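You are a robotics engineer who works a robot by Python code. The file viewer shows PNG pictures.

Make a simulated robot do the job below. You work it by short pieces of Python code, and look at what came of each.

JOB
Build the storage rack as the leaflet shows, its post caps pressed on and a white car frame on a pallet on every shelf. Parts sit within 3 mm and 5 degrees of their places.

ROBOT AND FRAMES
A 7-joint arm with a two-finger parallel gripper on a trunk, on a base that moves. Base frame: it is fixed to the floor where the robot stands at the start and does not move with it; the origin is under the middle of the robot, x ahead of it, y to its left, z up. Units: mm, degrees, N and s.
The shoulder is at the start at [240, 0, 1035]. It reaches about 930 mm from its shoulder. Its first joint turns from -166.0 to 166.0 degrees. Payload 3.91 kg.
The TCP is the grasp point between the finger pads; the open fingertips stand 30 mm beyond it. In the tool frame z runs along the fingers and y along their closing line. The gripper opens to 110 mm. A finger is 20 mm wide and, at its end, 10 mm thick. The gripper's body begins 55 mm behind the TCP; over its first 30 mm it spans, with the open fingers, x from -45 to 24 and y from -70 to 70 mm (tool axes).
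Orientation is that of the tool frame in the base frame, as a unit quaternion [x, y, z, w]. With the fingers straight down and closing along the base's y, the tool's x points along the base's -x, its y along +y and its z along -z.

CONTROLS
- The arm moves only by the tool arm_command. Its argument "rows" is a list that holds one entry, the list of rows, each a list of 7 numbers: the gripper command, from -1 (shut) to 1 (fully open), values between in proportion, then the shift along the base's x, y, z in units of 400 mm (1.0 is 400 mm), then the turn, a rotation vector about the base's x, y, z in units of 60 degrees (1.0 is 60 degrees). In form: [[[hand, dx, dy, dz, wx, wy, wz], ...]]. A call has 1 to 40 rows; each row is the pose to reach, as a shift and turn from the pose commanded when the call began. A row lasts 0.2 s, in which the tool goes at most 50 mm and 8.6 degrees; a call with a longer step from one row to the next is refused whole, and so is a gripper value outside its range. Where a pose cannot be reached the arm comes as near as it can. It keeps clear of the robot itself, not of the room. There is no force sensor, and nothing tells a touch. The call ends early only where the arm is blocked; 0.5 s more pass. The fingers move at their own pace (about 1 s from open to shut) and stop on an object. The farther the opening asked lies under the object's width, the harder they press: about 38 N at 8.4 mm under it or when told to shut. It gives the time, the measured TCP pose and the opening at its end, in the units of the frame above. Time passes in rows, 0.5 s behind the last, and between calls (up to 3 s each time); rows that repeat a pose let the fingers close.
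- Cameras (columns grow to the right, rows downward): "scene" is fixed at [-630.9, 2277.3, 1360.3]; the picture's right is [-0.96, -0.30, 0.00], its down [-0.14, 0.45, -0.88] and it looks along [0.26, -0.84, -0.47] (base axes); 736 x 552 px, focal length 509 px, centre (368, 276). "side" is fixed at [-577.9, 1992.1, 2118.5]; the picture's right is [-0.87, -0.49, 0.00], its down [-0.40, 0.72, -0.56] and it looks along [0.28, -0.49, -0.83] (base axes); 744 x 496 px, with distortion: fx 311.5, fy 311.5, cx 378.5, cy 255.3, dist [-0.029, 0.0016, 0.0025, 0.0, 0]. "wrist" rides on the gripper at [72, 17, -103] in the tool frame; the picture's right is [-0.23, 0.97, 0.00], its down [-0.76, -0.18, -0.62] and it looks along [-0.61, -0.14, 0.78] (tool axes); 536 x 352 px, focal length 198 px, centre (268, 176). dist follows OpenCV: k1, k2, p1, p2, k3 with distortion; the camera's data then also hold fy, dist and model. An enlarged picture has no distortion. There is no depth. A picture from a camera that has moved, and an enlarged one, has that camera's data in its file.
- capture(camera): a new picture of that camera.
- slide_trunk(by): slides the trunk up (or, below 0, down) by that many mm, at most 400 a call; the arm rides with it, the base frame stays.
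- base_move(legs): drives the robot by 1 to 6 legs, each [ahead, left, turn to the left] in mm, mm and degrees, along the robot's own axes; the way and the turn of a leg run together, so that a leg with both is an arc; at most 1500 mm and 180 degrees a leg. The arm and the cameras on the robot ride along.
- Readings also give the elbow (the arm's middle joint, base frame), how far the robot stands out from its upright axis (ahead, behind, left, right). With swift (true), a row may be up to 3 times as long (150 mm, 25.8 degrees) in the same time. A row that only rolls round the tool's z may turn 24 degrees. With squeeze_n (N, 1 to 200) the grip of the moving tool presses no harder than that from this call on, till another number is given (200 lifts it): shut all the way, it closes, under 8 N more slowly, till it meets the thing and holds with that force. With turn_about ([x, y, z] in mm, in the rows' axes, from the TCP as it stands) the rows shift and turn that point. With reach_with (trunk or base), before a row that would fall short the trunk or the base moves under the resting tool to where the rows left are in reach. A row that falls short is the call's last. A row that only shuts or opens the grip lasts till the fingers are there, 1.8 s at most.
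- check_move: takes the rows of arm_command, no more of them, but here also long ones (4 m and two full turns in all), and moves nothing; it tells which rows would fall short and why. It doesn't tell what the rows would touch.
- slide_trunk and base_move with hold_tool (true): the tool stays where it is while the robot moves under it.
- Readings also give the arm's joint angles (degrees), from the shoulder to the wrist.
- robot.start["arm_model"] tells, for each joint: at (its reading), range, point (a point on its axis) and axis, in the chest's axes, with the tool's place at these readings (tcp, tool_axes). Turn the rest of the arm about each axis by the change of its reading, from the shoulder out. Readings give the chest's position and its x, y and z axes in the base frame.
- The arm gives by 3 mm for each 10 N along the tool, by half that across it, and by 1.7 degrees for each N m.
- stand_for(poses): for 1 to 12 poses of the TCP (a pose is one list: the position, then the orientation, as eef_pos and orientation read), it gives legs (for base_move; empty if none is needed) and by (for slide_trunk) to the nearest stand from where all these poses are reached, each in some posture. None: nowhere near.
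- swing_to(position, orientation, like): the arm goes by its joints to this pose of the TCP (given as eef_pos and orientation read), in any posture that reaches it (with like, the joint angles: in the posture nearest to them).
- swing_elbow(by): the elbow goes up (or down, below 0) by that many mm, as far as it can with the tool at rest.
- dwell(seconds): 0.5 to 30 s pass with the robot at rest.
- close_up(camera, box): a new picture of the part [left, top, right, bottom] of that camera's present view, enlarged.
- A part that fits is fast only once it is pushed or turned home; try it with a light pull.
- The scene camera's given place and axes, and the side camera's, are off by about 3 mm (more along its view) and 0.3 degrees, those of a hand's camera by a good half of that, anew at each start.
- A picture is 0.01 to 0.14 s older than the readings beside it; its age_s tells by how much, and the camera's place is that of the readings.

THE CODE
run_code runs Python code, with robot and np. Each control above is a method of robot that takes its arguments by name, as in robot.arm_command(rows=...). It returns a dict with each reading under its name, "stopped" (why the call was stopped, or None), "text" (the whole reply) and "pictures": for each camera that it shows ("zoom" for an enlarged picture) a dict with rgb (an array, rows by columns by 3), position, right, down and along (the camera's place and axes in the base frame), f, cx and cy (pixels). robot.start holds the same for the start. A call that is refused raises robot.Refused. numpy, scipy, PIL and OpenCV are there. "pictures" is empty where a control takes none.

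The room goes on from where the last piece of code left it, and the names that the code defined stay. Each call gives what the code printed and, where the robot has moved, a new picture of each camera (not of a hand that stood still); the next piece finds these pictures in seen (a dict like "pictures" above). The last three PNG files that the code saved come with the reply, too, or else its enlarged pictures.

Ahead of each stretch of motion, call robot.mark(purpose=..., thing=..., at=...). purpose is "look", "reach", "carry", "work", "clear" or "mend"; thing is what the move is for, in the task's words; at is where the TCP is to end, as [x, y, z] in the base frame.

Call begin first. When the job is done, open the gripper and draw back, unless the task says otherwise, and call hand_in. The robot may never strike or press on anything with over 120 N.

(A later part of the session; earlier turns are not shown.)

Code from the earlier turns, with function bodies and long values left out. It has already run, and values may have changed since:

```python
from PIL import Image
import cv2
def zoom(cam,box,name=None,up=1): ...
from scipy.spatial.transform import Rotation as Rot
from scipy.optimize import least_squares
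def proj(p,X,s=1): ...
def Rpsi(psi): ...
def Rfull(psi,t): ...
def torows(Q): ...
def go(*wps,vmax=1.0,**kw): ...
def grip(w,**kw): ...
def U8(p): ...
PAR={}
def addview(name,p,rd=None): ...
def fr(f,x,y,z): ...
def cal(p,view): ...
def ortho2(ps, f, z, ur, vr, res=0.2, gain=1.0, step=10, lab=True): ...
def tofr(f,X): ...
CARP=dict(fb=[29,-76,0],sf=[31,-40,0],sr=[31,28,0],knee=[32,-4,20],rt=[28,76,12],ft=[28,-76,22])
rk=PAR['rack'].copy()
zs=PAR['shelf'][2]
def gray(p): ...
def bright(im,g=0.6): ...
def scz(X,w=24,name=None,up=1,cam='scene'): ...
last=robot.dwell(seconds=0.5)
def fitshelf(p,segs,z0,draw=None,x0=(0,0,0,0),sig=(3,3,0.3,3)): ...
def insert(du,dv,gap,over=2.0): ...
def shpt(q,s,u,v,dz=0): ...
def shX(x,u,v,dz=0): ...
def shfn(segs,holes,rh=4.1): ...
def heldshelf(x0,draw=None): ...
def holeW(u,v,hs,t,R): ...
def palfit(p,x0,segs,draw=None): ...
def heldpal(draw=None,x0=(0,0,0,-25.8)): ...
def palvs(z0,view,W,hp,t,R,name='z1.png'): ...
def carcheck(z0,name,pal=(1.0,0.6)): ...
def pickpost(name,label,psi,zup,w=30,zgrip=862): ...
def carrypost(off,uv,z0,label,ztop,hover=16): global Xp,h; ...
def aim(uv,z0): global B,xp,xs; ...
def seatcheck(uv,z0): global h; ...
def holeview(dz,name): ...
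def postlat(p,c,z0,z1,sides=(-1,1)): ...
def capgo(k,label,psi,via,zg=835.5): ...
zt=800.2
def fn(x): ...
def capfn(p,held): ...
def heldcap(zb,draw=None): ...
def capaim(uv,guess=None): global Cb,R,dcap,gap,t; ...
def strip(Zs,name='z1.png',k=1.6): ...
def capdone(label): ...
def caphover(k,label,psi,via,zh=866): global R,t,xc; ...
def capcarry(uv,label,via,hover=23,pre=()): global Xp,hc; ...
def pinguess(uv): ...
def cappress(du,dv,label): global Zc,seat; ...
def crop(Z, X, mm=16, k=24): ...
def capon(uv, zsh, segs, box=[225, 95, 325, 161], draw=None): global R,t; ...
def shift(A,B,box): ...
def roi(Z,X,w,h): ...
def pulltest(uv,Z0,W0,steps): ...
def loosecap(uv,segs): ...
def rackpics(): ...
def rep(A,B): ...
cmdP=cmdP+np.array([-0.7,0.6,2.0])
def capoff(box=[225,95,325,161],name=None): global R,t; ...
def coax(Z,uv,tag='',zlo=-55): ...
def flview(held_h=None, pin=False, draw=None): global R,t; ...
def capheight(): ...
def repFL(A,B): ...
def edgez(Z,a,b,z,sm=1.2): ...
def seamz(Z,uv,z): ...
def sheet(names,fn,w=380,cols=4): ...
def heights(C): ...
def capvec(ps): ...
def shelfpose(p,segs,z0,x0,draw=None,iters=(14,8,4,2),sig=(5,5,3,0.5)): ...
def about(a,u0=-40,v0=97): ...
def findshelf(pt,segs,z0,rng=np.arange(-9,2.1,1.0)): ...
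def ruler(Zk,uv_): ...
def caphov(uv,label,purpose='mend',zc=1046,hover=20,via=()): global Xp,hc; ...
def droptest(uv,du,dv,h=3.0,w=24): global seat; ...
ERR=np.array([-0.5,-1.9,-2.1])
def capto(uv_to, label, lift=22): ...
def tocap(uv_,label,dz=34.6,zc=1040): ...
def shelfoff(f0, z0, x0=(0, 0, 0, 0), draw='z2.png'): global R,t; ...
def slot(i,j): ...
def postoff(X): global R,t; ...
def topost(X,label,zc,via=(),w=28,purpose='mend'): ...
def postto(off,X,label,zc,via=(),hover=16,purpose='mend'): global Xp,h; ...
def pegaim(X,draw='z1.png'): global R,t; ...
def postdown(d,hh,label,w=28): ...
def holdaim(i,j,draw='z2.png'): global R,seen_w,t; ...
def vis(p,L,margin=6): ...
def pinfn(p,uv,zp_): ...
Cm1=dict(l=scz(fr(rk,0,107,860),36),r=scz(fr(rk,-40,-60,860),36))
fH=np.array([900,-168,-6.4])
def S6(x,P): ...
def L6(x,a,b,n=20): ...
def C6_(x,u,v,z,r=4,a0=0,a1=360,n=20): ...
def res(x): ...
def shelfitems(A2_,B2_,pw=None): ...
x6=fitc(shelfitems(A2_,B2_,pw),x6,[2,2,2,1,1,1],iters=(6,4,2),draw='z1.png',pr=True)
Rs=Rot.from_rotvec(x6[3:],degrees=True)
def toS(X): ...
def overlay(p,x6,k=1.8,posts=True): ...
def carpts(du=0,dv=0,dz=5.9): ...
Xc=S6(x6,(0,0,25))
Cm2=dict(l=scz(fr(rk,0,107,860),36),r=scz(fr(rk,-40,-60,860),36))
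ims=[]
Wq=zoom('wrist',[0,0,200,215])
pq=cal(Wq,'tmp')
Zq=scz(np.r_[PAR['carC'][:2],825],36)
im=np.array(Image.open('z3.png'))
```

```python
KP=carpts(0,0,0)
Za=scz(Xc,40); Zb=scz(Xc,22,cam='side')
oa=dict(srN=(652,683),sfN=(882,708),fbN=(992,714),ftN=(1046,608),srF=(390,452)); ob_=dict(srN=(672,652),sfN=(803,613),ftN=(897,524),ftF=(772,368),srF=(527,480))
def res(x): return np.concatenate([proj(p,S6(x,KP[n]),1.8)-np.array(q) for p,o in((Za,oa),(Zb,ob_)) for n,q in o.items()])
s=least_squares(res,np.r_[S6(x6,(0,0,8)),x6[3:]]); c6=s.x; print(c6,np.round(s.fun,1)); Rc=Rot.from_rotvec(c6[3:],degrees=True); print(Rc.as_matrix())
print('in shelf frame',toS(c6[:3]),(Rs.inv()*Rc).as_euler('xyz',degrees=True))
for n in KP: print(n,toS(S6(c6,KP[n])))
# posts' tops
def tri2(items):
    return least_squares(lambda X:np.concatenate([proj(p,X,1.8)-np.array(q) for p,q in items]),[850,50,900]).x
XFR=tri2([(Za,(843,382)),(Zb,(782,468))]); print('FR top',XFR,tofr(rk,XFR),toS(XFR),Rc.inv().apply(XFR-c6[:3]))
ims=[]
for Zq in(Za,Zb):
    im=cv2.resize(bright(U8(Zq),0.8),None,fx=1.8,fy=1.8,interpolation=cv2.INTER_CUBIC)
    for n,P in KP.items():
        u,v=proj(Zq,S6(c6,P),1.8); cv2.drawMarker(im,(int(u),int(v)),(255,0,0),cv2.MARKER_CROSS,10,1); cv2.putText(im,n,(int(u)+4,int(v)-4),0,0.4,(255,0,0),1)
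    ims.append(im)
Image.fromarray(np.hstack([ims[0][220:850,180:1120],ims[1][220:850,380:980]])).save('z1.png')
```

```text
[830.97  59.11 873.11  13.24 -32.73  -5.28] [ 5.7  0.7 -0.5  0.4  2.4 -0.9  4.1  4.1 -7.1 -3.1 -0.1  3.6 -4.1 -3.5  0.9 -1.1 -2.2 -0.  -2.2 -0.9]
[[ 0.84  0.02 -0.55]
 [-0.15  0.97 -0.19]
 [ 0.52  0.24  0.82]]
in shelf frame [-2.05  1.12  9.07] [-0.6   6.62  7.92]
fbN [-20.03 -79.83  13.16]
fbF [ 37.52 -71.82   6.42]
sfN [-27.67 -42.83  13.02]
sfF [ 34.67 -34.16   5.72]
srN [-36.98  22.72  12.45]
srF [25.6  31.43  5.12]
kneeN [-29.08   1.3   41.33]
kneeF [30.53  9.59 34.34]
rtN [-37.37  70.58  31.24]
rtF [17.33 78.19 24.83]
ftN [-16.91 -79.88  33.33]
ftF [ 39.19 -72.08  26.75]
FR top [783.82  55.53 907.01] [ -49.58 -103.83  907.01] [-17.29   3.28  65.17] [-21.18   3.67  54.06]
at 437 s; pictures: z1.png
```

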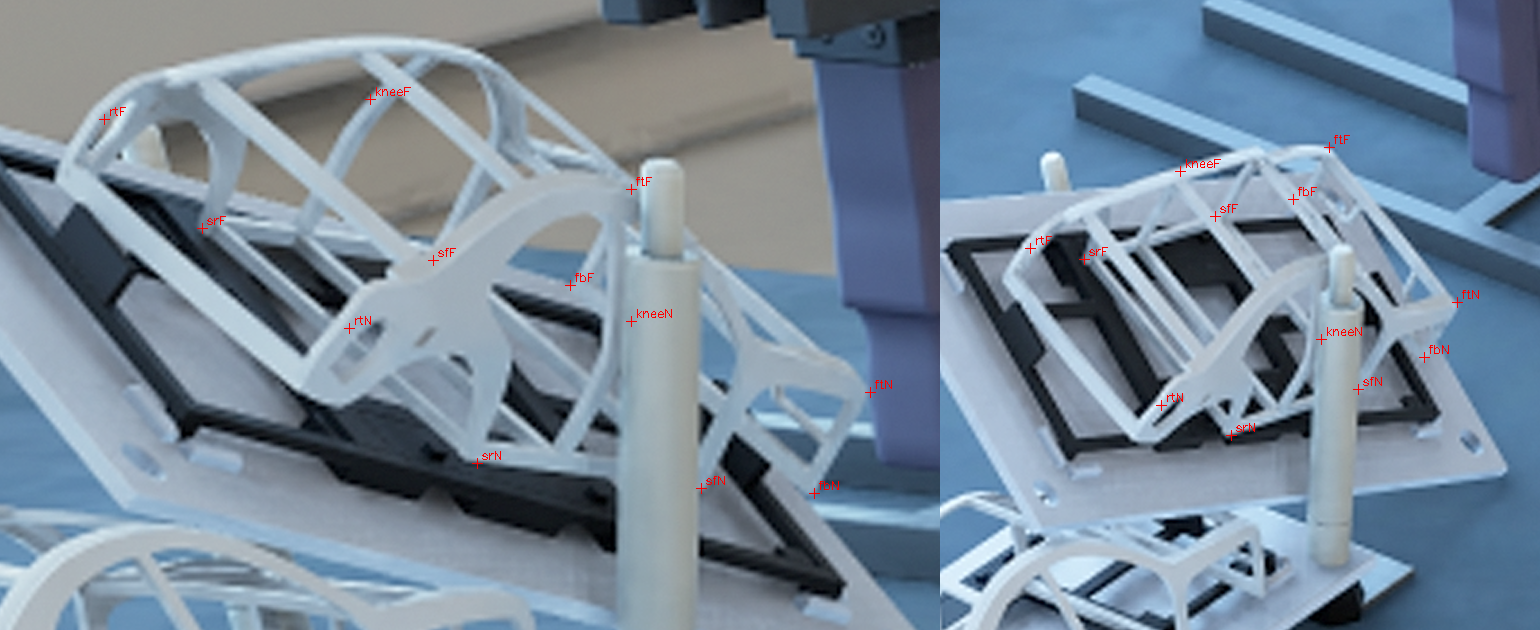

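```python
def tiltpose(Rb):
    # tool x along the body's +v, tool z against its normal
    M=Rb.as_matrix(); Rt=Rot.from_matrix(np.stack([M[:,1],M[:,0],-M[:,2]],1))
    s=least_squares(lambda x:(Rfull(x[0],np.r_[x[1:],0])*Rt.inv()).as_rotvec(),[-96,0,0]); return s.x[0],np.r_[s.x[1:],0],Rt
psC,TC,RtC=tiltpose(Rc); psS,TS,RtS=tiltpose(Rs); print(psC,TC,psS,TS)
PC=S6(c6,(0,32,35)); PS=S6(x6,(0,-44,21)); print(PC,PS)
def chk6(seq): return robot.check_move(rows=[torows(np.array([np.r_[P,ps,T,80] for P,ps,T in seq]))])['text']
print(chk6([(np.array([870,-100,980.]),-50,np.zeros(3)),(S6(c6,(0,32,110)),psC,TC),(PC,psC,TC)]))
print(chk6([(np.array([870,-100,980.]),-50,np.zeros(3)),(S6(x6,(0,-44,100)),psS,TS),(PS,psS,TS)]))
print(robot.stand_for(poses=[list(map(float,np.r_[P,Rq.as_quat()])) for P,Rq in[(PC,RtC),(S6(c6,(0,32,110)),RtC),(PS,RtS),(S6(x6,(0,-44,100)),RtS)]]))
print(last['text']); print(robot.start['arm_model'])
```

```text
-95.44990385216722 [ 11.66 -33.31   0.  ] -104.12790877966609 [ 11.43 -40.01   0.  ]
[812.6   83.47 909.41] [819.38  14.12 868.19]
would fall short: row 2, 3 (row 2: joint 4 at its end (1 is at the shoulder); short by 57.0 mm and 16.0 degrees; the last pose is in reach with the trunk moved by -250.0 mm; with reach_with the robot looks for a place from which the rows are in reach)
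would fall short: row 2, 3 (row 2: the arm would meet the robot's body; short by 37.0 mm and 17.0 degrees; another posture of the arm reaches the last pose; with reach_with the robot looks for a place from which the rows are in reach)
{'stopped': None, 'text': 'legs: [[-75.0, 75.0, 0.0]]\nby: 0.0', 'legs': [[-75.0, 75.0, 0.0]], 'by': 0.0, 'pictures': {}}
time_s: 437.0
eef_pos: [869.5, -162.5, 842.8]
orientation: [0.053, 0.999, 0.0, 0.001]
gripper_width: 0.2
joint angles: [93.0, 85.8, -103.1, 105.7, -97.7, 78.5, -160.3]
elbow: [520.1, -209.9, 1122.4]
joints allow a turn about the tool's z of: [340.0, -10.0]
trunk travel left (down, up): [-671.0, 11.0]
robot x, y, heading: [262.6, 152.1, -0.5]
stands out: [652.0, 340.0, 340.0, 420.0]
chest position: [404.5, 149.6, 1158.5]
chest axes: [[1.0, -0.0045, 0.0001], [0.0045, 1.0, 0.0], [-0.0001, 0.0, 1.0]]
{'at': [26.75, 117.22, -55.23, 109.39, -50.63, 109.03, -81.82], 'range': [[-164.0, 164.0], [-66.0, 124.0], [-147.0, 147.0], [2.0, 147.0], [-164.0, 164.0], [-115.0, 115.0], [-172.0, 172.0]], 'point': [[100.0, 0.0, 100.0], [100.0, 0.0, 0.0], [185.8, -43.2, 49.4], [390.7, -114.1, 182.6], [403.2, -9.7, 241.4], [370.3, 219.4, 321.3], [370.3, 219.4, 251.3]], 'axis': [[0.0, 0.0, -1.0], [-0.4502, -0.8929, 0.0], [0.794, -0.4003, 0.4575], [-0.5923, -0.3401, 0.7304], [-0.1346, 0.9356, 0.3265], [-0.9898, -0.1422, -0.0004], [0.0004, 0.0006, -1.0]], 'slides': [False, False, False, False, False, False, False], 'tcp': [370.3, 219.5, 116.3], 'tool_axes': [[-1.0, 0.0001, -0.0004], [0.0001, 1.0, 0.0006], [0.0004, 0.0006, -1.0]]}
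at 437 s; pictures: scene, wrist, side
```

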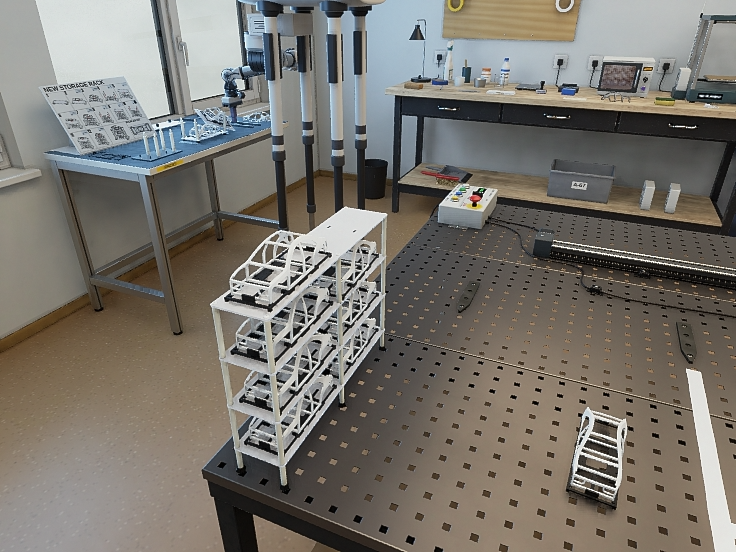

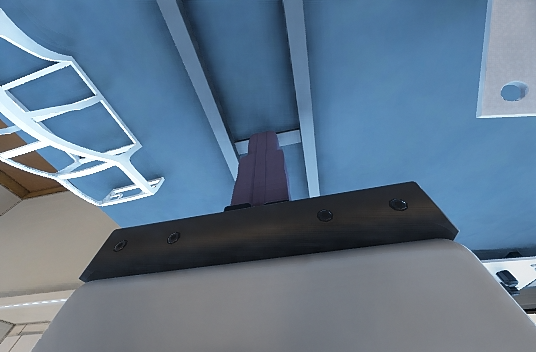

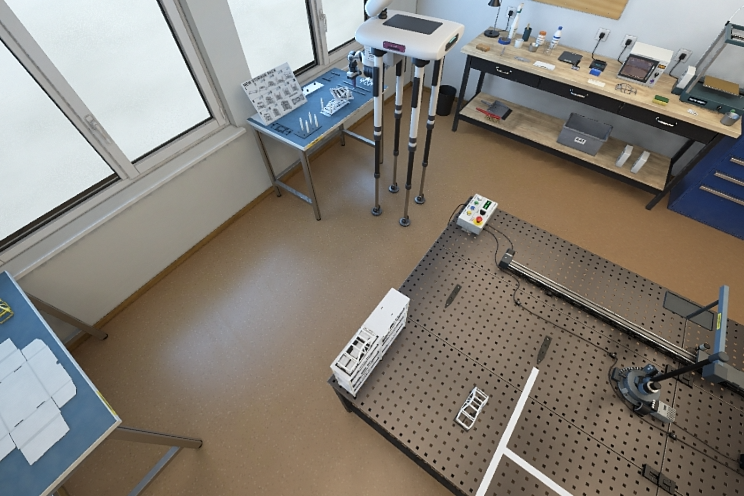

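```python
AM=robot.start['arm_model']; AT=np.array(AM['at']); APt=np.array(AM['point']); AX=np.array(AM['axis']); AX/=np.linalg.norm(AX,axis=1)[:,None]; RG=np.array(AM['range'])
def FK(j,ch):
    R=np.eye(3); p=np.zeros(3); pts=[]
    for i in range(7):
        pts.append(R@APt[i]+p); Ri=Rot.from_rotvec(AX[i]*(j[i]-AT[i]),degrees=True).as_matrix(); p=p+R@(APt[i]-Ri@APt[i]); R=R@Ri
    return ch+R@np.array(AM['tcp'])+p,R@np.array(AM['tool_axes']).T,ch+np.array(pts)
ch0=np.array(last['chest position']); j0=np.array(last['joint angles']); print(FK(j0,ch0)[0],FK(j0,ch0)[2])
def IK(P,Rt,ch,j0,ez=None):
    def r(j):
        p,R,pts=FK(j,ch); o=[p-P,(Rot.from_matrix(R)*Rt.inv()).as_rotvec(degrees=True)*3,(j-j0)*0.002]
        if ez is not None: o.append([(pts[3][2]-ez)*0.02])
        return np.concatenate(o)
    s=least_squares(r,np.clip(j0,RG[:,0]+.1,RG[:,1]-.1),bounds=(RG[:,0],RG[:,1])); return s.x,np.abs(s.fun[:6]).max(),FK(s.x,ch)[2]
R0=Rpsi(-96.4)
tests=dict(carhov=(S6(c6,(0,32,100)),RtC),car=(PC,RtC),carup=(PC+[0,0,50],RtC),shhov=(S6(x6,(0,-44,90)),RtS),sh=(PS,RtS),carput=(np.array([990,20,835.]),R0),H=(fr(fH,62,-56,835),R0),hold=(np.array([880,520,950.]),R0),rack=(np.array([800,60,1040.]),R0))
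for sh in[(-100,0),(-150,0),(-200,0),(-150,-60),(-120,50)]:
    print(sh)
    for n,(P,Rt) in tests.items():
        j,e,pts=IK(P,Rt,ch0+np.r_[sh,0],np.array([70,95,-95,125,-90,80,-30.]),1170); print('  ',n,np.round(j),round(e,1),np.round(pts[3]),np.round(pts[5]))
```

```text
[ 870.35 -159.17  843.38] [[ 504.5   149.6  1258.5 ]
 [ 504.5   149.6  1158.5 ]
 [ 498.9    42.02 1150.58]
 [ 520.05 -210.2  1124.22]
 [ 637.16 -217.14 1096.84]
 [ 870.11 -159.34 1048.38]
 [ 870.18 -159.28  978.38]]
(-100, 0)
   carhov [  96.   92.  -97.  144. -114.   54.  -29.] 0.0 [ 401. -212. 1170.] [ 665.   32. 1130.]
   car [  87.   93. -107.  138. -125.   48.  -21.] 0.0 [ 459. -208. 1170.] [ 701.   44. 1077.]
   carup [  89.   93.  -97.  139. -115.   54.  -26.] 0.0 [ 447. -210. 1170.] [ 701.   44. 1127.]
   shhov [ 106.   94. -108.  140. -123.   37.  -29.] 0.0 [ 340. -206. 1170.] [ 644.  -36. 1073.]
   sh [  93.   94. -117.  132. -137.   32.  -13.] 0.0 [ 418. -212. 1170.] [ 689.  -23. 1021.]
   carput [  47.   94. -114.   76.  -80.   68.  -58.] 0.0 [ 672.  -94. 1170.] [ 990.   20. 1040.]
   H [  55.   95. -126.   51.  -62.   66.  -96.] 0.0 [ 633. -131. 1170.] [ 955. -231. 1040.]
   hold [  1.  92. -93.  78. -87.  87.  -7.] 0.0 [ 765.  177. 1170.] [ 880.  520. 1155.]
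   rack [ 73.  91. -76. 121. -82. 101. -34.] 0.0 [ 544. -184. 1170.] [ 800.   60. 1245.]
(-150, 0)
   carhov [  89.   92.  -96.  136. -113.   54.  -29.] 0.0 [ 399. -209. 1170.] [ 665.   32. 1130.]
   car [  80.   93. -106.  129. -121.   47.  -23.] 0.0 [ 450. -199. 1170.] [ 701.   44. 1077.]
   carup [  82.   92.  -97.  131. -113.   54.  -28.] 0.0 [ 439. -202. 1170.] [ 701.   44. 1127.]
   shhov [  97.   93. -107.  133. -121.   38.  -27.] 0.0 [ 344. -212. 1170.] [ 644.  -36. 1073.]
   sh [  86.   94. -115.  124. -132.   31.  -14.] 0.0 [ 414. -207. 1170.] [ 689.  -23. 1021.]
   carput [  38.   95. -120.   60.  -70.   67.  -67.] 0.0 [ 659.  -46. 1170.] [ 990.   20. 1040.]
   H [  38.   89. -147.   21.  -35.   72. -110.] 0.1 [ 649.  -58. 1126.] [ 955. -231. 1040.]
   hold [ -2.  92. -94.  66. -86.  87. -16.] 0.0 [ 713.  200. 1170.] [ 880.  520. 1155.]
   rack [ 67.  91. -77. 112. -85. 101. -38.] 0.0 [ 529. -167. 1170.] [ 800.   60. 1245.]
(-200, 0)
   carhov [  82.   92.  -96.  128. -111.   53.  -31.] 0.0 [ 392. -201. 1170.] [ 665.   32. 1130.]
   car [  74.   93. -105.  121. -117.   46.  -26.] 0.0 [ 438. -186. 1170.] [ 701.   44. 1077.]
   carup [  75.   92.  -96.  122. -111.   53.  -31.] 0.0 [ 429. -190. 1170.] [ 701.   44. 1127.]
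   shhov [  89.   93. -106.  125. -118.   37.  -27.] 0.0 [ 342. -210. 1170.] [ 644.  -36. 1073.]
   sh [  78.   94. -114.  116. -127.   30.  -17.] 0.0 [ 408. -197. 1170.] [ 689.  -23. 1021.]
   carput [  20.   95. -147.   35.  -36.   66.  -84.] 0.0 [ 650.   42. 1161.] [ 990.   20. 1040.]
   H [  36.   81.  -90.   11.  -93.   74. -108.] 16.8 [ 613.  -30. 1100.] [ 921. -211. 1041.]
   hold [ -8.  92. -96.  49. -84.  87. -26.] 0.0 [ 655.  237. 1170.] [ 880.  520. 1155.]
   rack [ 60.  91. -78. 101. -87. 102. -42.] 0.0 [ 512. -146. 1170.] [ 800.   60. 1245.]
(-150, -60)
   carhov [  80.   92.  -96.  139. -119.   58.  -16.] 0.0 [ 453. -258. 1170.] [ 665.   32. 1130.]
   car [  72.   93. -106.  132. -127.   52.  -11.] 0.0 [ 500. -242. 1170.] [ 701.   44. 1077.]
   carup [  74.   92.  -97.  133. -119.   58.  -16.] 0.0 [ 489. -246. 1170.] [ 701.   44. 1127.]
   shhov [  90.   94. -108.  137. -132.   43.  -11.] 0.0 [ 387. -271. 1170.] [ 644.  -36. 1073.]
   sh [  79.   94. -116.  128. -142.   38.    0.] 0.0 [ 456. -257. 1170.] [ 688.  -23. 1021.]
   carput [  34.   94. -118.   63.  -72.   67.  -59.] 0.0 [ 670.  -87. 1170.] [ 990.   20. 1040.]
   H [  45.   95. -132.   46.  -54.   66.  -93.] 0.0 [ 628. -147. 1169.] [ 955. -231. 1040.]
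   hold [-14.  92. -96.  51. -85.  87. -19.] 0.0 [ 696.  209. 1170.] [ 880.  520. 1155.]
   rack [ 60.  91. -77. 113. -84. 101. -30.] 0.0 [ 565. -205. 1170.] [ 800.   60. 1245.]
(-120, 50)
   carhov [  99.   92.  -96.  137. -107.   51.  -41.] 0.0 [ 362. -161. 1170.] [ 665.   32. 1130.]
   car [  90.   93. -106.  131. -116.   44.  -33.] 0.0 [ 418. -160. 1170.] [ 701.   44. 1077.]
   carup [  92.   92.  -97.  133. -108.   51.  -38.] 0.0 [ 406. -161. 1170.] [ 701.   44. 1127.]
   shhov [ 106.   93. -107.  131. -110.   35.  -43.] 0.0 [ 317. -156. 1170.] [ 644.  -36. 1073.]
   sh [  94.   94. -115.  124. -123.   28.  -29.] 0.0 [ 389. -162. 1170.] [ 689.  -23. 1021.]
   carput [  46.   94. -117.   66.  -74.   67.  -68.] 0.0 [ 657.  -38. 1170.] [ 990.   20. 1040.]
   H [  41.   86. -147.   14.  -34.   75. -117.] 0.5 [ 668.  -19. 1105.] [ 954. -230. 1040.]
   hold [  8.  92. -93.  82. -87.  87. -10.] 0.0 [ 746.  184. 1170.] [ 880.  520. 1155.]
   rack [ 75.  91. -77. 115. -84. 101. -43.] 0.0 [ 508. -140. 1170.] [ 800.   60. 1245.]
at 437 s; pictures: none, as the robot has not moved
```

```python
robot.mark(purpose='mend',thing='white car frame that lies tilted on the fallen shelf',at=list(map(float,S6(c6,(0,32,35)))))
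go(dict(P=cmdP+[0,0,70],w=30,r=30),dict(P=np.array([915,40,1015.]),psi=-96,w=84))
Pbefore=np.array(last['eef_pos'])
last=robot.base_move(legs=[[-160,-70,0]]); print(last['text'])
```

```text
t=440.4 n=15 cmd [ 915.   40. 1015.] psi -96.00 | err [-0.3 -1.5 -2.7] rot [-0.16  0.01  0.16] w=83.7 elbow [626.9, -180.7, 1229.5] j [74.9, 101.5, -87.1, 118.6, -78.7, 87.1, -40.8] 
time_s: 442.5
eef_pos: [753.0, -30.5, 1012.1]
orientation: [0.742, 0.671, -0.001, 0.001]
gripper_width: 83.7
joint angles: [75.0, 101.5, -87.0, 118.6, -78.7, 87.1, -40.8]
elbow: [464.4, -250.4, 1229.4]
trunk travel left (down, up): [-670.0, 12.0]
robot x, y, heading: [107.8, 80.6, -0.6]
stands out: [708.0, 340.0, 340.0, 405.0]
chest position: [243.3, 80.2, 1155.2]
chest axes: [[1.0, -0.0046, 0.0002], [0.0046, 1.0, 0.0001], [-0.0002, -0.0001, 1.0]]
at 442 s; pictures: scene, wrist, side
```

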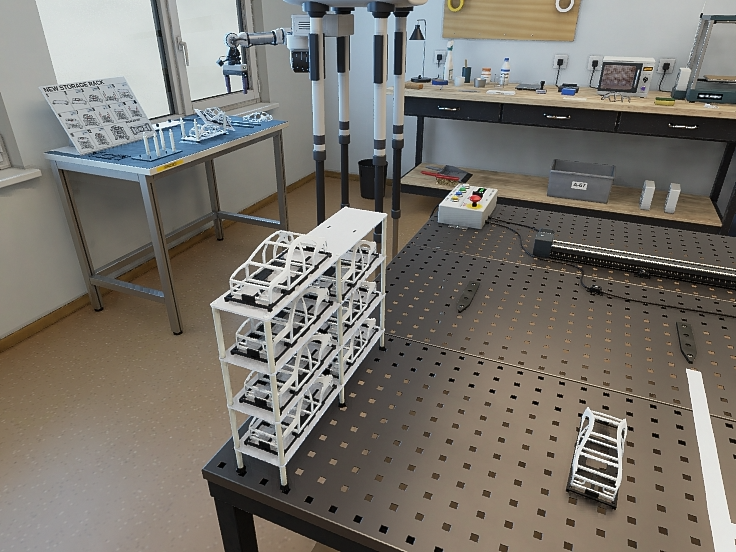

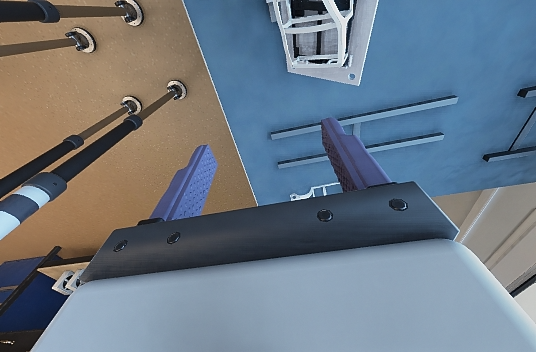

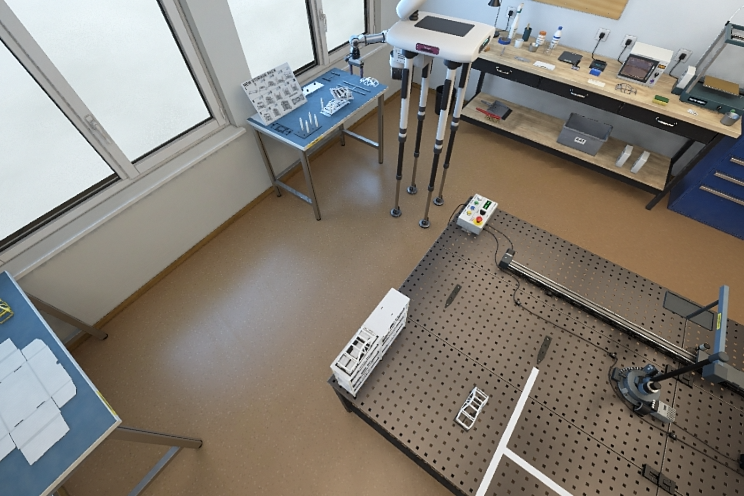

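```python
cmdP=np.array(last['eef_pos'])-(Pbefore-np.array([915,40,1015.])); print(cmdP)
Wv1=zoom('wrist',[240,0,400,100]); addview('f1',Wv1,last); Wv1=cal(Wv1,'f1')
Hc=S6(c6,(0,33,92))-ERR
print(chk6([(Hc,psC,TC),(PC,psC,TC),(PC+[0,0,60],psC,TC),(np.array([900,40,1000.]),-96.4,np.zeros(3)),(np.array([990,20,835.]),-96.4,np.zeros(3))]))
print(chk6([(S6(x6,(0,-44,110)),psS,TS),(PS,psS,TS),(PS+[0,0,40],psS,TS),(PS+[20,0,70],psS,TS*0),(fr(fH,62,-56,835),-96.4,np.zeros(3))]))
```

```text
[ 753.3  -29.  1014.8]
every row is in reach
every row is in reach
at 442 s; pictures: scene, wrist, side, 1066_zoom.png
```

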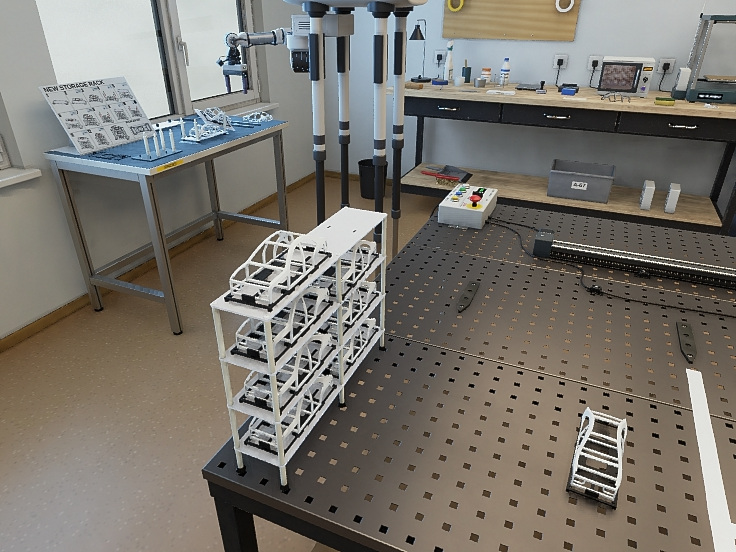

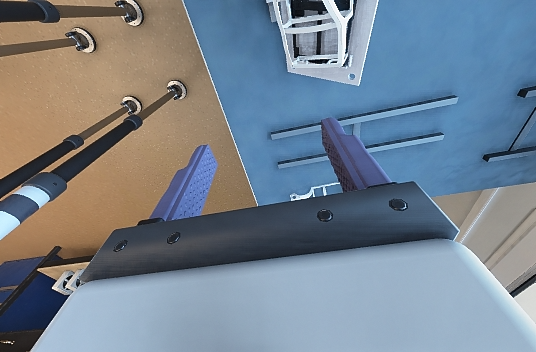

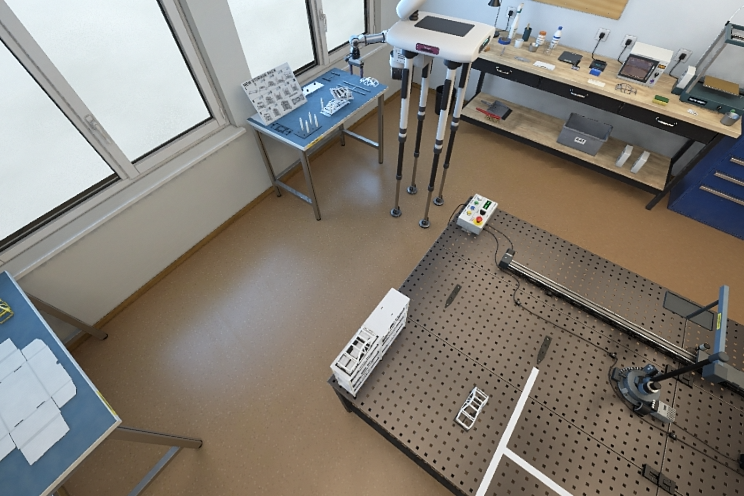

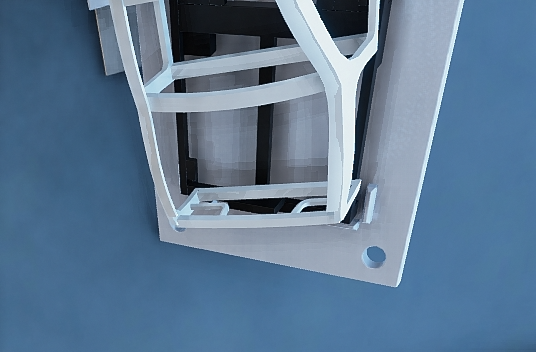

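```python
go(dict(P=S6(c6,(0,33,125))-ERR,psi=psC,t=TC,r=15,v=0.8),dict(P=Hc,v=0.3))
Wv2=zoom('wrist',[150,0,390,158]); addview('f2',Wv2,last); Wv2=cal(Wv2,'f2')
im=overlay(Wv2,x6,2.5)
for n,P in KP.items():
    u,v=proj(Wv2,S6(c6,P),2.5); cv2.drawMarker(im,(int(u),int(v)),(255,0,255),cv2.MARKER_CROSS,10,1); cv2.putText(im,n,(int(u)+4,int(v)-4),0,0.4,(255,0,255),1)
Image.fromarray(im).save('z1.png')
im=overlay(Wv1,x6,2.5)
for n,P in KP.items():
    u,v=proj(Wv1,S6(c6,P),2.5); cv2.drawMarker(im,(int(u),int(v)),(255,0,255),cv2.MARKER_CROSS,10,1); cv2.putText(im,n,(int(u)+4,int(v)-4),0,0.4,(255,0,255),1)
Image.fromarray(im).save('z2.png')
```

```text
t=444.7 n=9 cmd [782.04  75.45 958.28] psi -95.45 | err [-1.94 -0.85 -2.38] rot [-0.42 -0.2   0.03] w=83.7 elbow [461.6, -262.5, 1139.0] j [76.1, 87.9, -95.3, 137.0, -121.2, 62.6, -17.0]
at 445 s; pictures: scene, wrist, side, z1.png, z2.png
```

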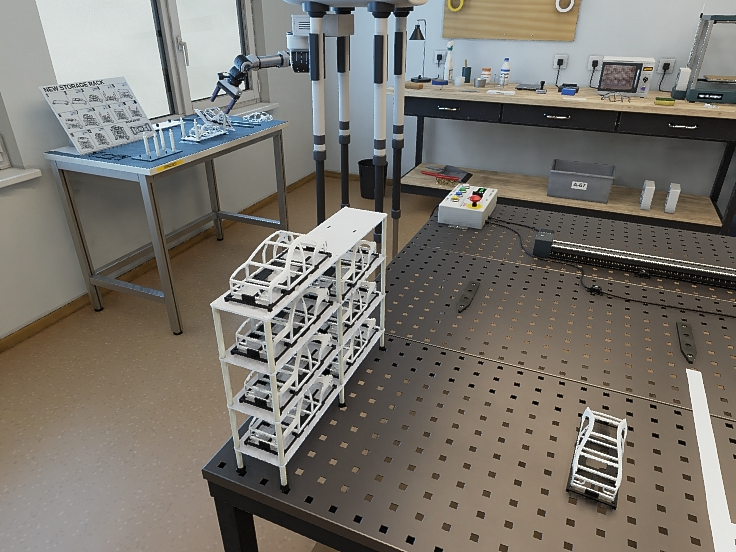

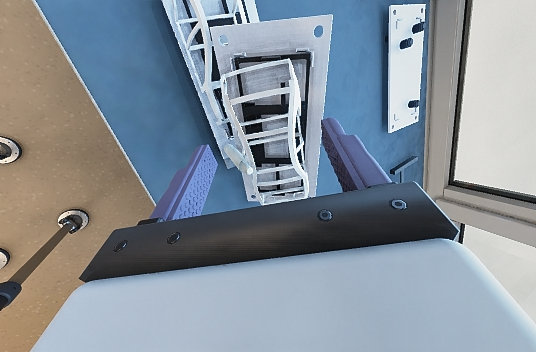

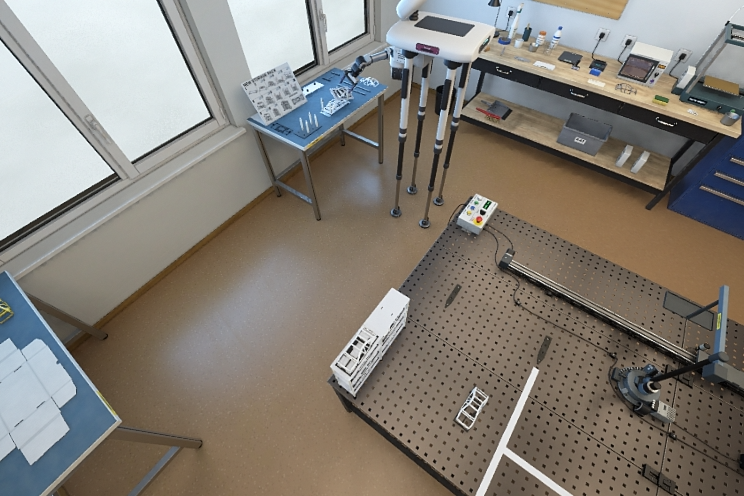

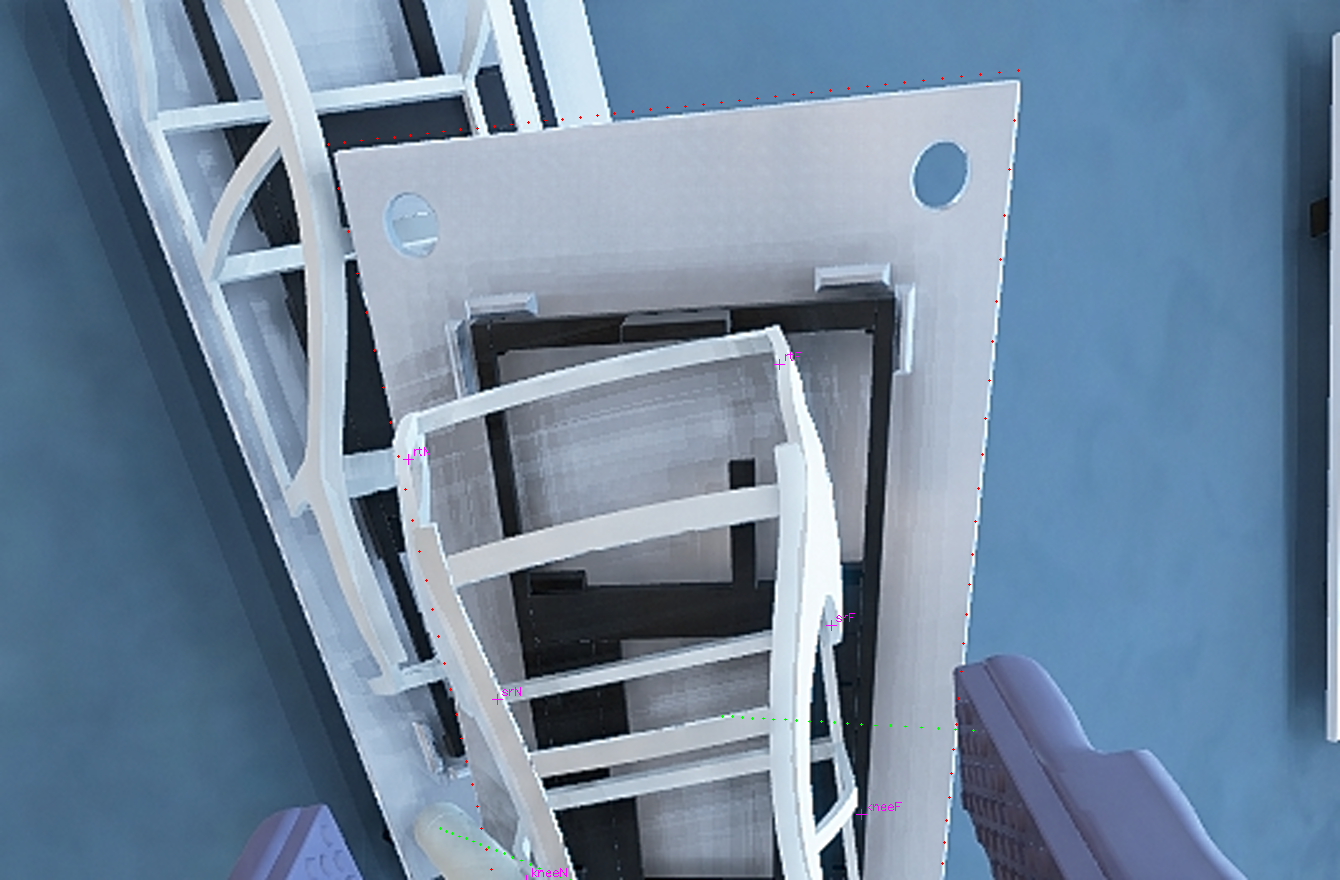

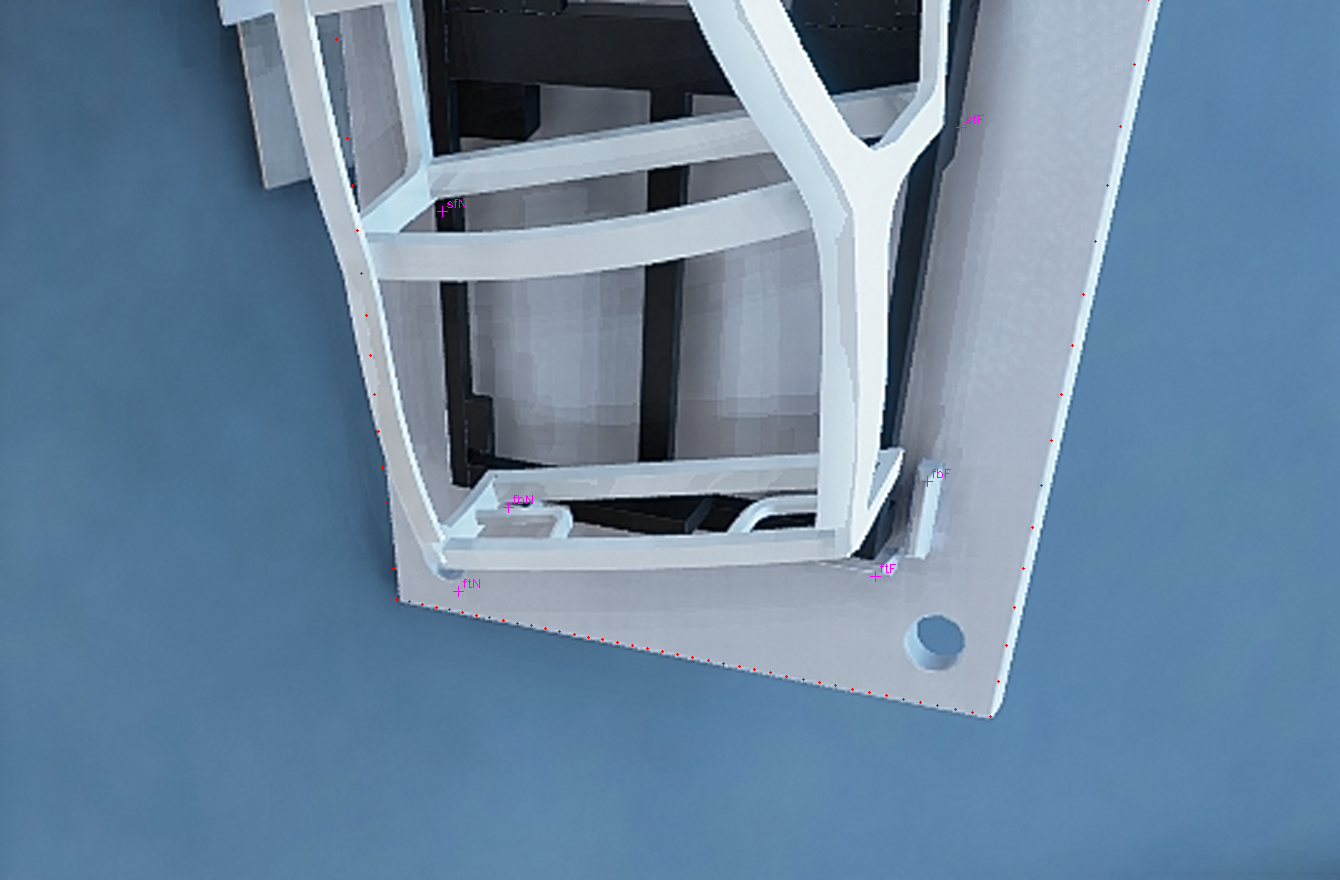

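```python
o1_=dict(fbN=(492,472),ftN=(437,550),ftF=(851,556),fbF=(903,450),sfF=(944,130))
def res(x):
    r=[(proj(p,S6(x,KP[n]),1.8)-np.array(q))/w for p,o,w in((Za,oa,7),(Zb,ob_,5)) for n,q in o.items()]
    r+=[(proj(Wv1,S6(x,KP[n]),2.5)-np.array(q))/6 for n,q in o1_.items()]
    r+=[(proj(Wv2,S6(x,KP[n]),2.5)-np.array(q))/12 for n,q in dict(rtN=(400,440),rtF=(786,345)).items()]
    return np.concatenate(r)
s=least_squares(res,c6,loss='soft_l1'); c6=s.x; print(c6,np.round(s.fun,1)); Rc=Rot.from_rotvec(c6[3:],degrees=True)
print('in shelf frame',toS(c6[:3]),(Rs.inv()*Rc).as_euler('xyz',degrees=True)); psC,TC,RtC=tiltpose(Rc); print(psC,TC)
Wv3=cal(zoom('wrist',[195,50,345,215]),'f2')
def carover(p,c6,k=2.5,col=(255,0,255)):
    im=cv2.resize(bright(U8(p),1.0),None,fx=k,fy=k,interpolation=cv2.INTER_CUBIC)
    for n,P in KP.items():
        u,v=proj(p,S6(c6,P),k); cv2.drawMarker(im,(int(u),int(v)),col,cv2.MARKER_CROSS,10,1); cv2.putText(im,n,(int(u)+4,int(v)-4),0,0.4,col,1)
    return im
im=carover(Wv3,c6)
for sg in(-1,1):
    for z in(5,30):
        for u,v in proj(Wv3,L6(c6,(42*sg,23,z),(42*sg,43,z),8),2.5): cv2.circle(im,(int(u),int(v)),2,(255,0,0),-1)
for u,v in proj(Wv3,np.linspace(fr(rk,-40,-97,zs),XFR,30),2.5): cv2.circle(im,(int(u),int(v)),1,(0,255,0),-1)
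Image.fromarray(im).save('z1.png'); print(Rc.inv().apply(XFR-c6[:3]))
```

```text
[829.17  62.43 874.58  13.92 -32.69  -5.89] [ 0.1 -0.9 -0.4 -0.1  0.2  0.2  0.6  0.9 -1.4 -1.5 -0.6  0.8 -1.1  0.2  0.1  1.1 -0.2  1.1 -0.7 -0.2 -0.9  2.1 -0.2  3.2  0.5  0.2  0.8  1.8 -0.3 -4.7 -0.4 -0.3 -0.9
 -0.1]
in shelf frame [-3.58  4.49 10.71] [-0.21  6.59  7.15]
-96.08365195843966 [ 12.16 -33.37   0.  ]
[-19.93   0.31  52.52]
at 445 s; pictures: z1.png
```

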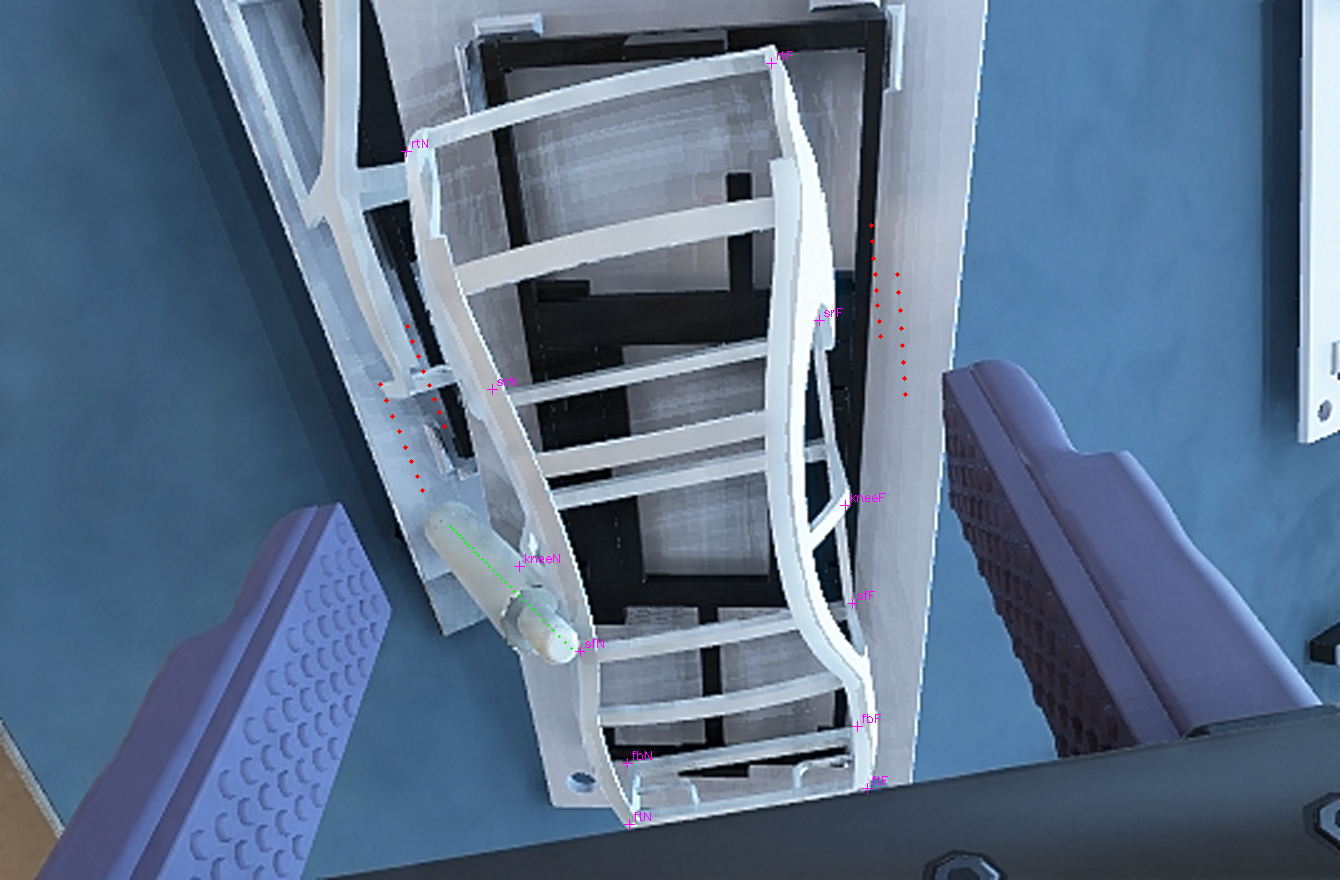

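```python
ERRt=np.array([-1.5,-1.0,-2.3])
PC=S6(c6,(0.5,30,34))
robot.mark(purpose='mend',thing='white car frame that lies tilted on the fallen shelf',at=list(map(float,PC)))
go(dict(P=S6(c6,(0.5,30,70))-ERRt,psi=psC,t=TC,r=3,v=0.3),dict(P=S6(c6,(0.5,30,40))-ERRt,r=2,v=0.3),dict(P=PC-ERRt,v=0.12))
Wa_=zoom('wrist',[130,0,410,184]); Za0=scz(Xc,44)
grip(0,squeeze_n=14)
Wb_=zoom('wrist',[130,0,410,184]); Za1=scz(Xc,44)
Image.fromarray(np.hstack([U8(Wa_),U8(Wb_)])).save('z1.png'); Image.fromarray(bright(np.hstack([U8(Za0),U8(Za1)]),0.85)).save('z2.png')
```

```text
t=446.1 n=5 cmd [813.4   85.57 912.48] psi -96.08 | err [ 0.5  -1.37 -2.88] rot [-0.45 -0.09  0.07] w=83.7 elbow [488.4, -246.9, 1107.5] j [71.1, 83.4, -100.7, 130.1, -127.5, 60.2, -16.6] 
t=448.4 n=1 cmd [813.4   85.57 912.48] psi -96.08 | err [ 0.5  -1.37 -2.98] rot [-0.45 -0.09  0.07] w=63.5 elbow [488.4, -246.9, 1107.5] j [71.1, 83.4, -100.7, 130.1, -127.5, 60.3, -16.6]
at 448 s; pictures: scene, wrist, side, z1.png, z2.png
```

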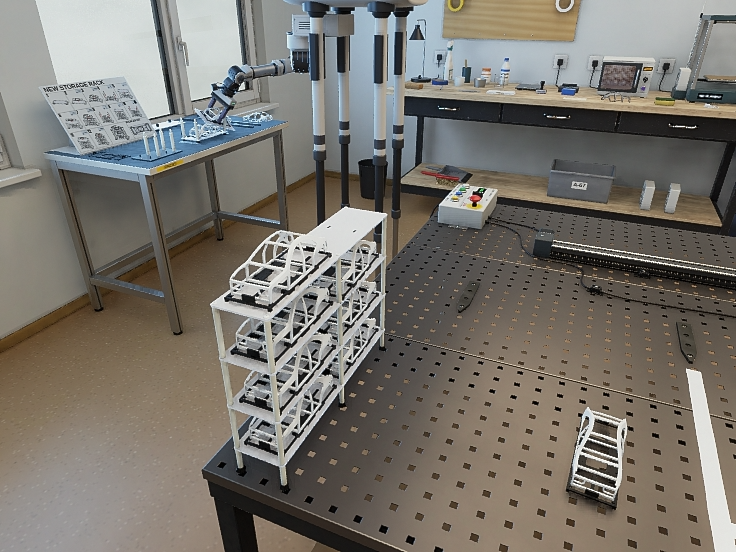

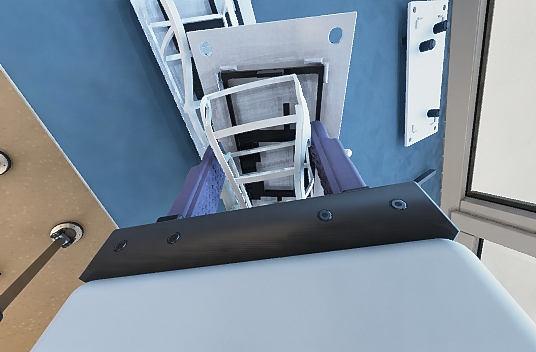

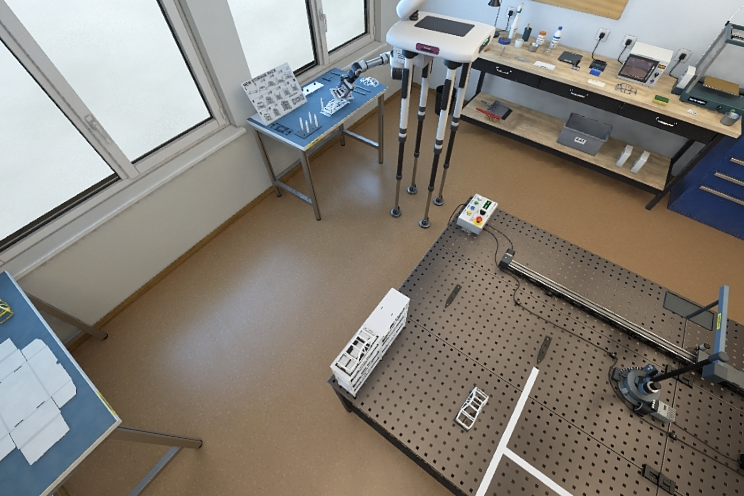

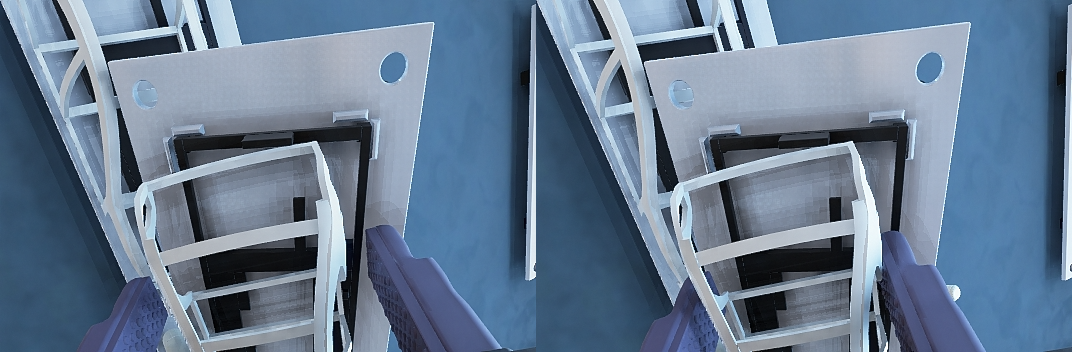

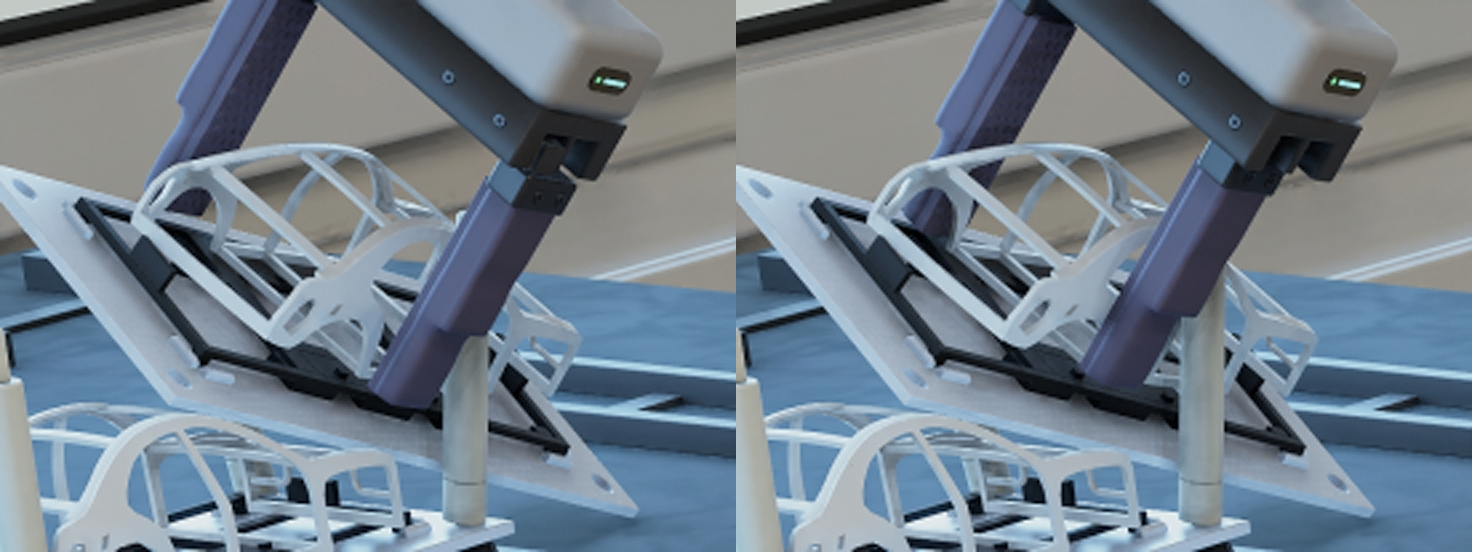

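```python
nC=Rc.as_matrix()[:,2]; d1=np.array([0,0,1.])+0.35*nC; d1/=np.linalg.norm(d1)
CAR2=np.array([990.,-12.,-6.4])
robot.mark(purpose='mend',thing='white car frame, set aside on the table',at=list(map(float,fr(CAR2,0,30,zt+34))))
P0=cmdP.copy()
go(dict(P=P0+7*d1,v=0.08,r=3),dict(P=P0+7*d1+[1,0,18],v=0.15))
Wb_=zoom('wrist',[130,0,410,184]); Za1=scz(Xc,44)
Image.fromarray(U8(Wb_)).save('z1.png'); Image.fromarray(bright(np.hstack([U8(Za0),U8(Za1)]),0.85)).save('z2.png')
```

```text
t=449.8 n=5 cmd [813.37  85.2  937.4 ] psi -96.08 | err [-2.37 -1.8  -2.6 ] rot [-0.45 -0.09  0.07] w=63.3 elbow [491.2, -250.3, 1125.0] j [71.4, 85.7, -97.3, 131.1, -123.4, 61.5, -17.0]
at 450 s; pictures: scene, wrist, side, z1.png, z2.png
```

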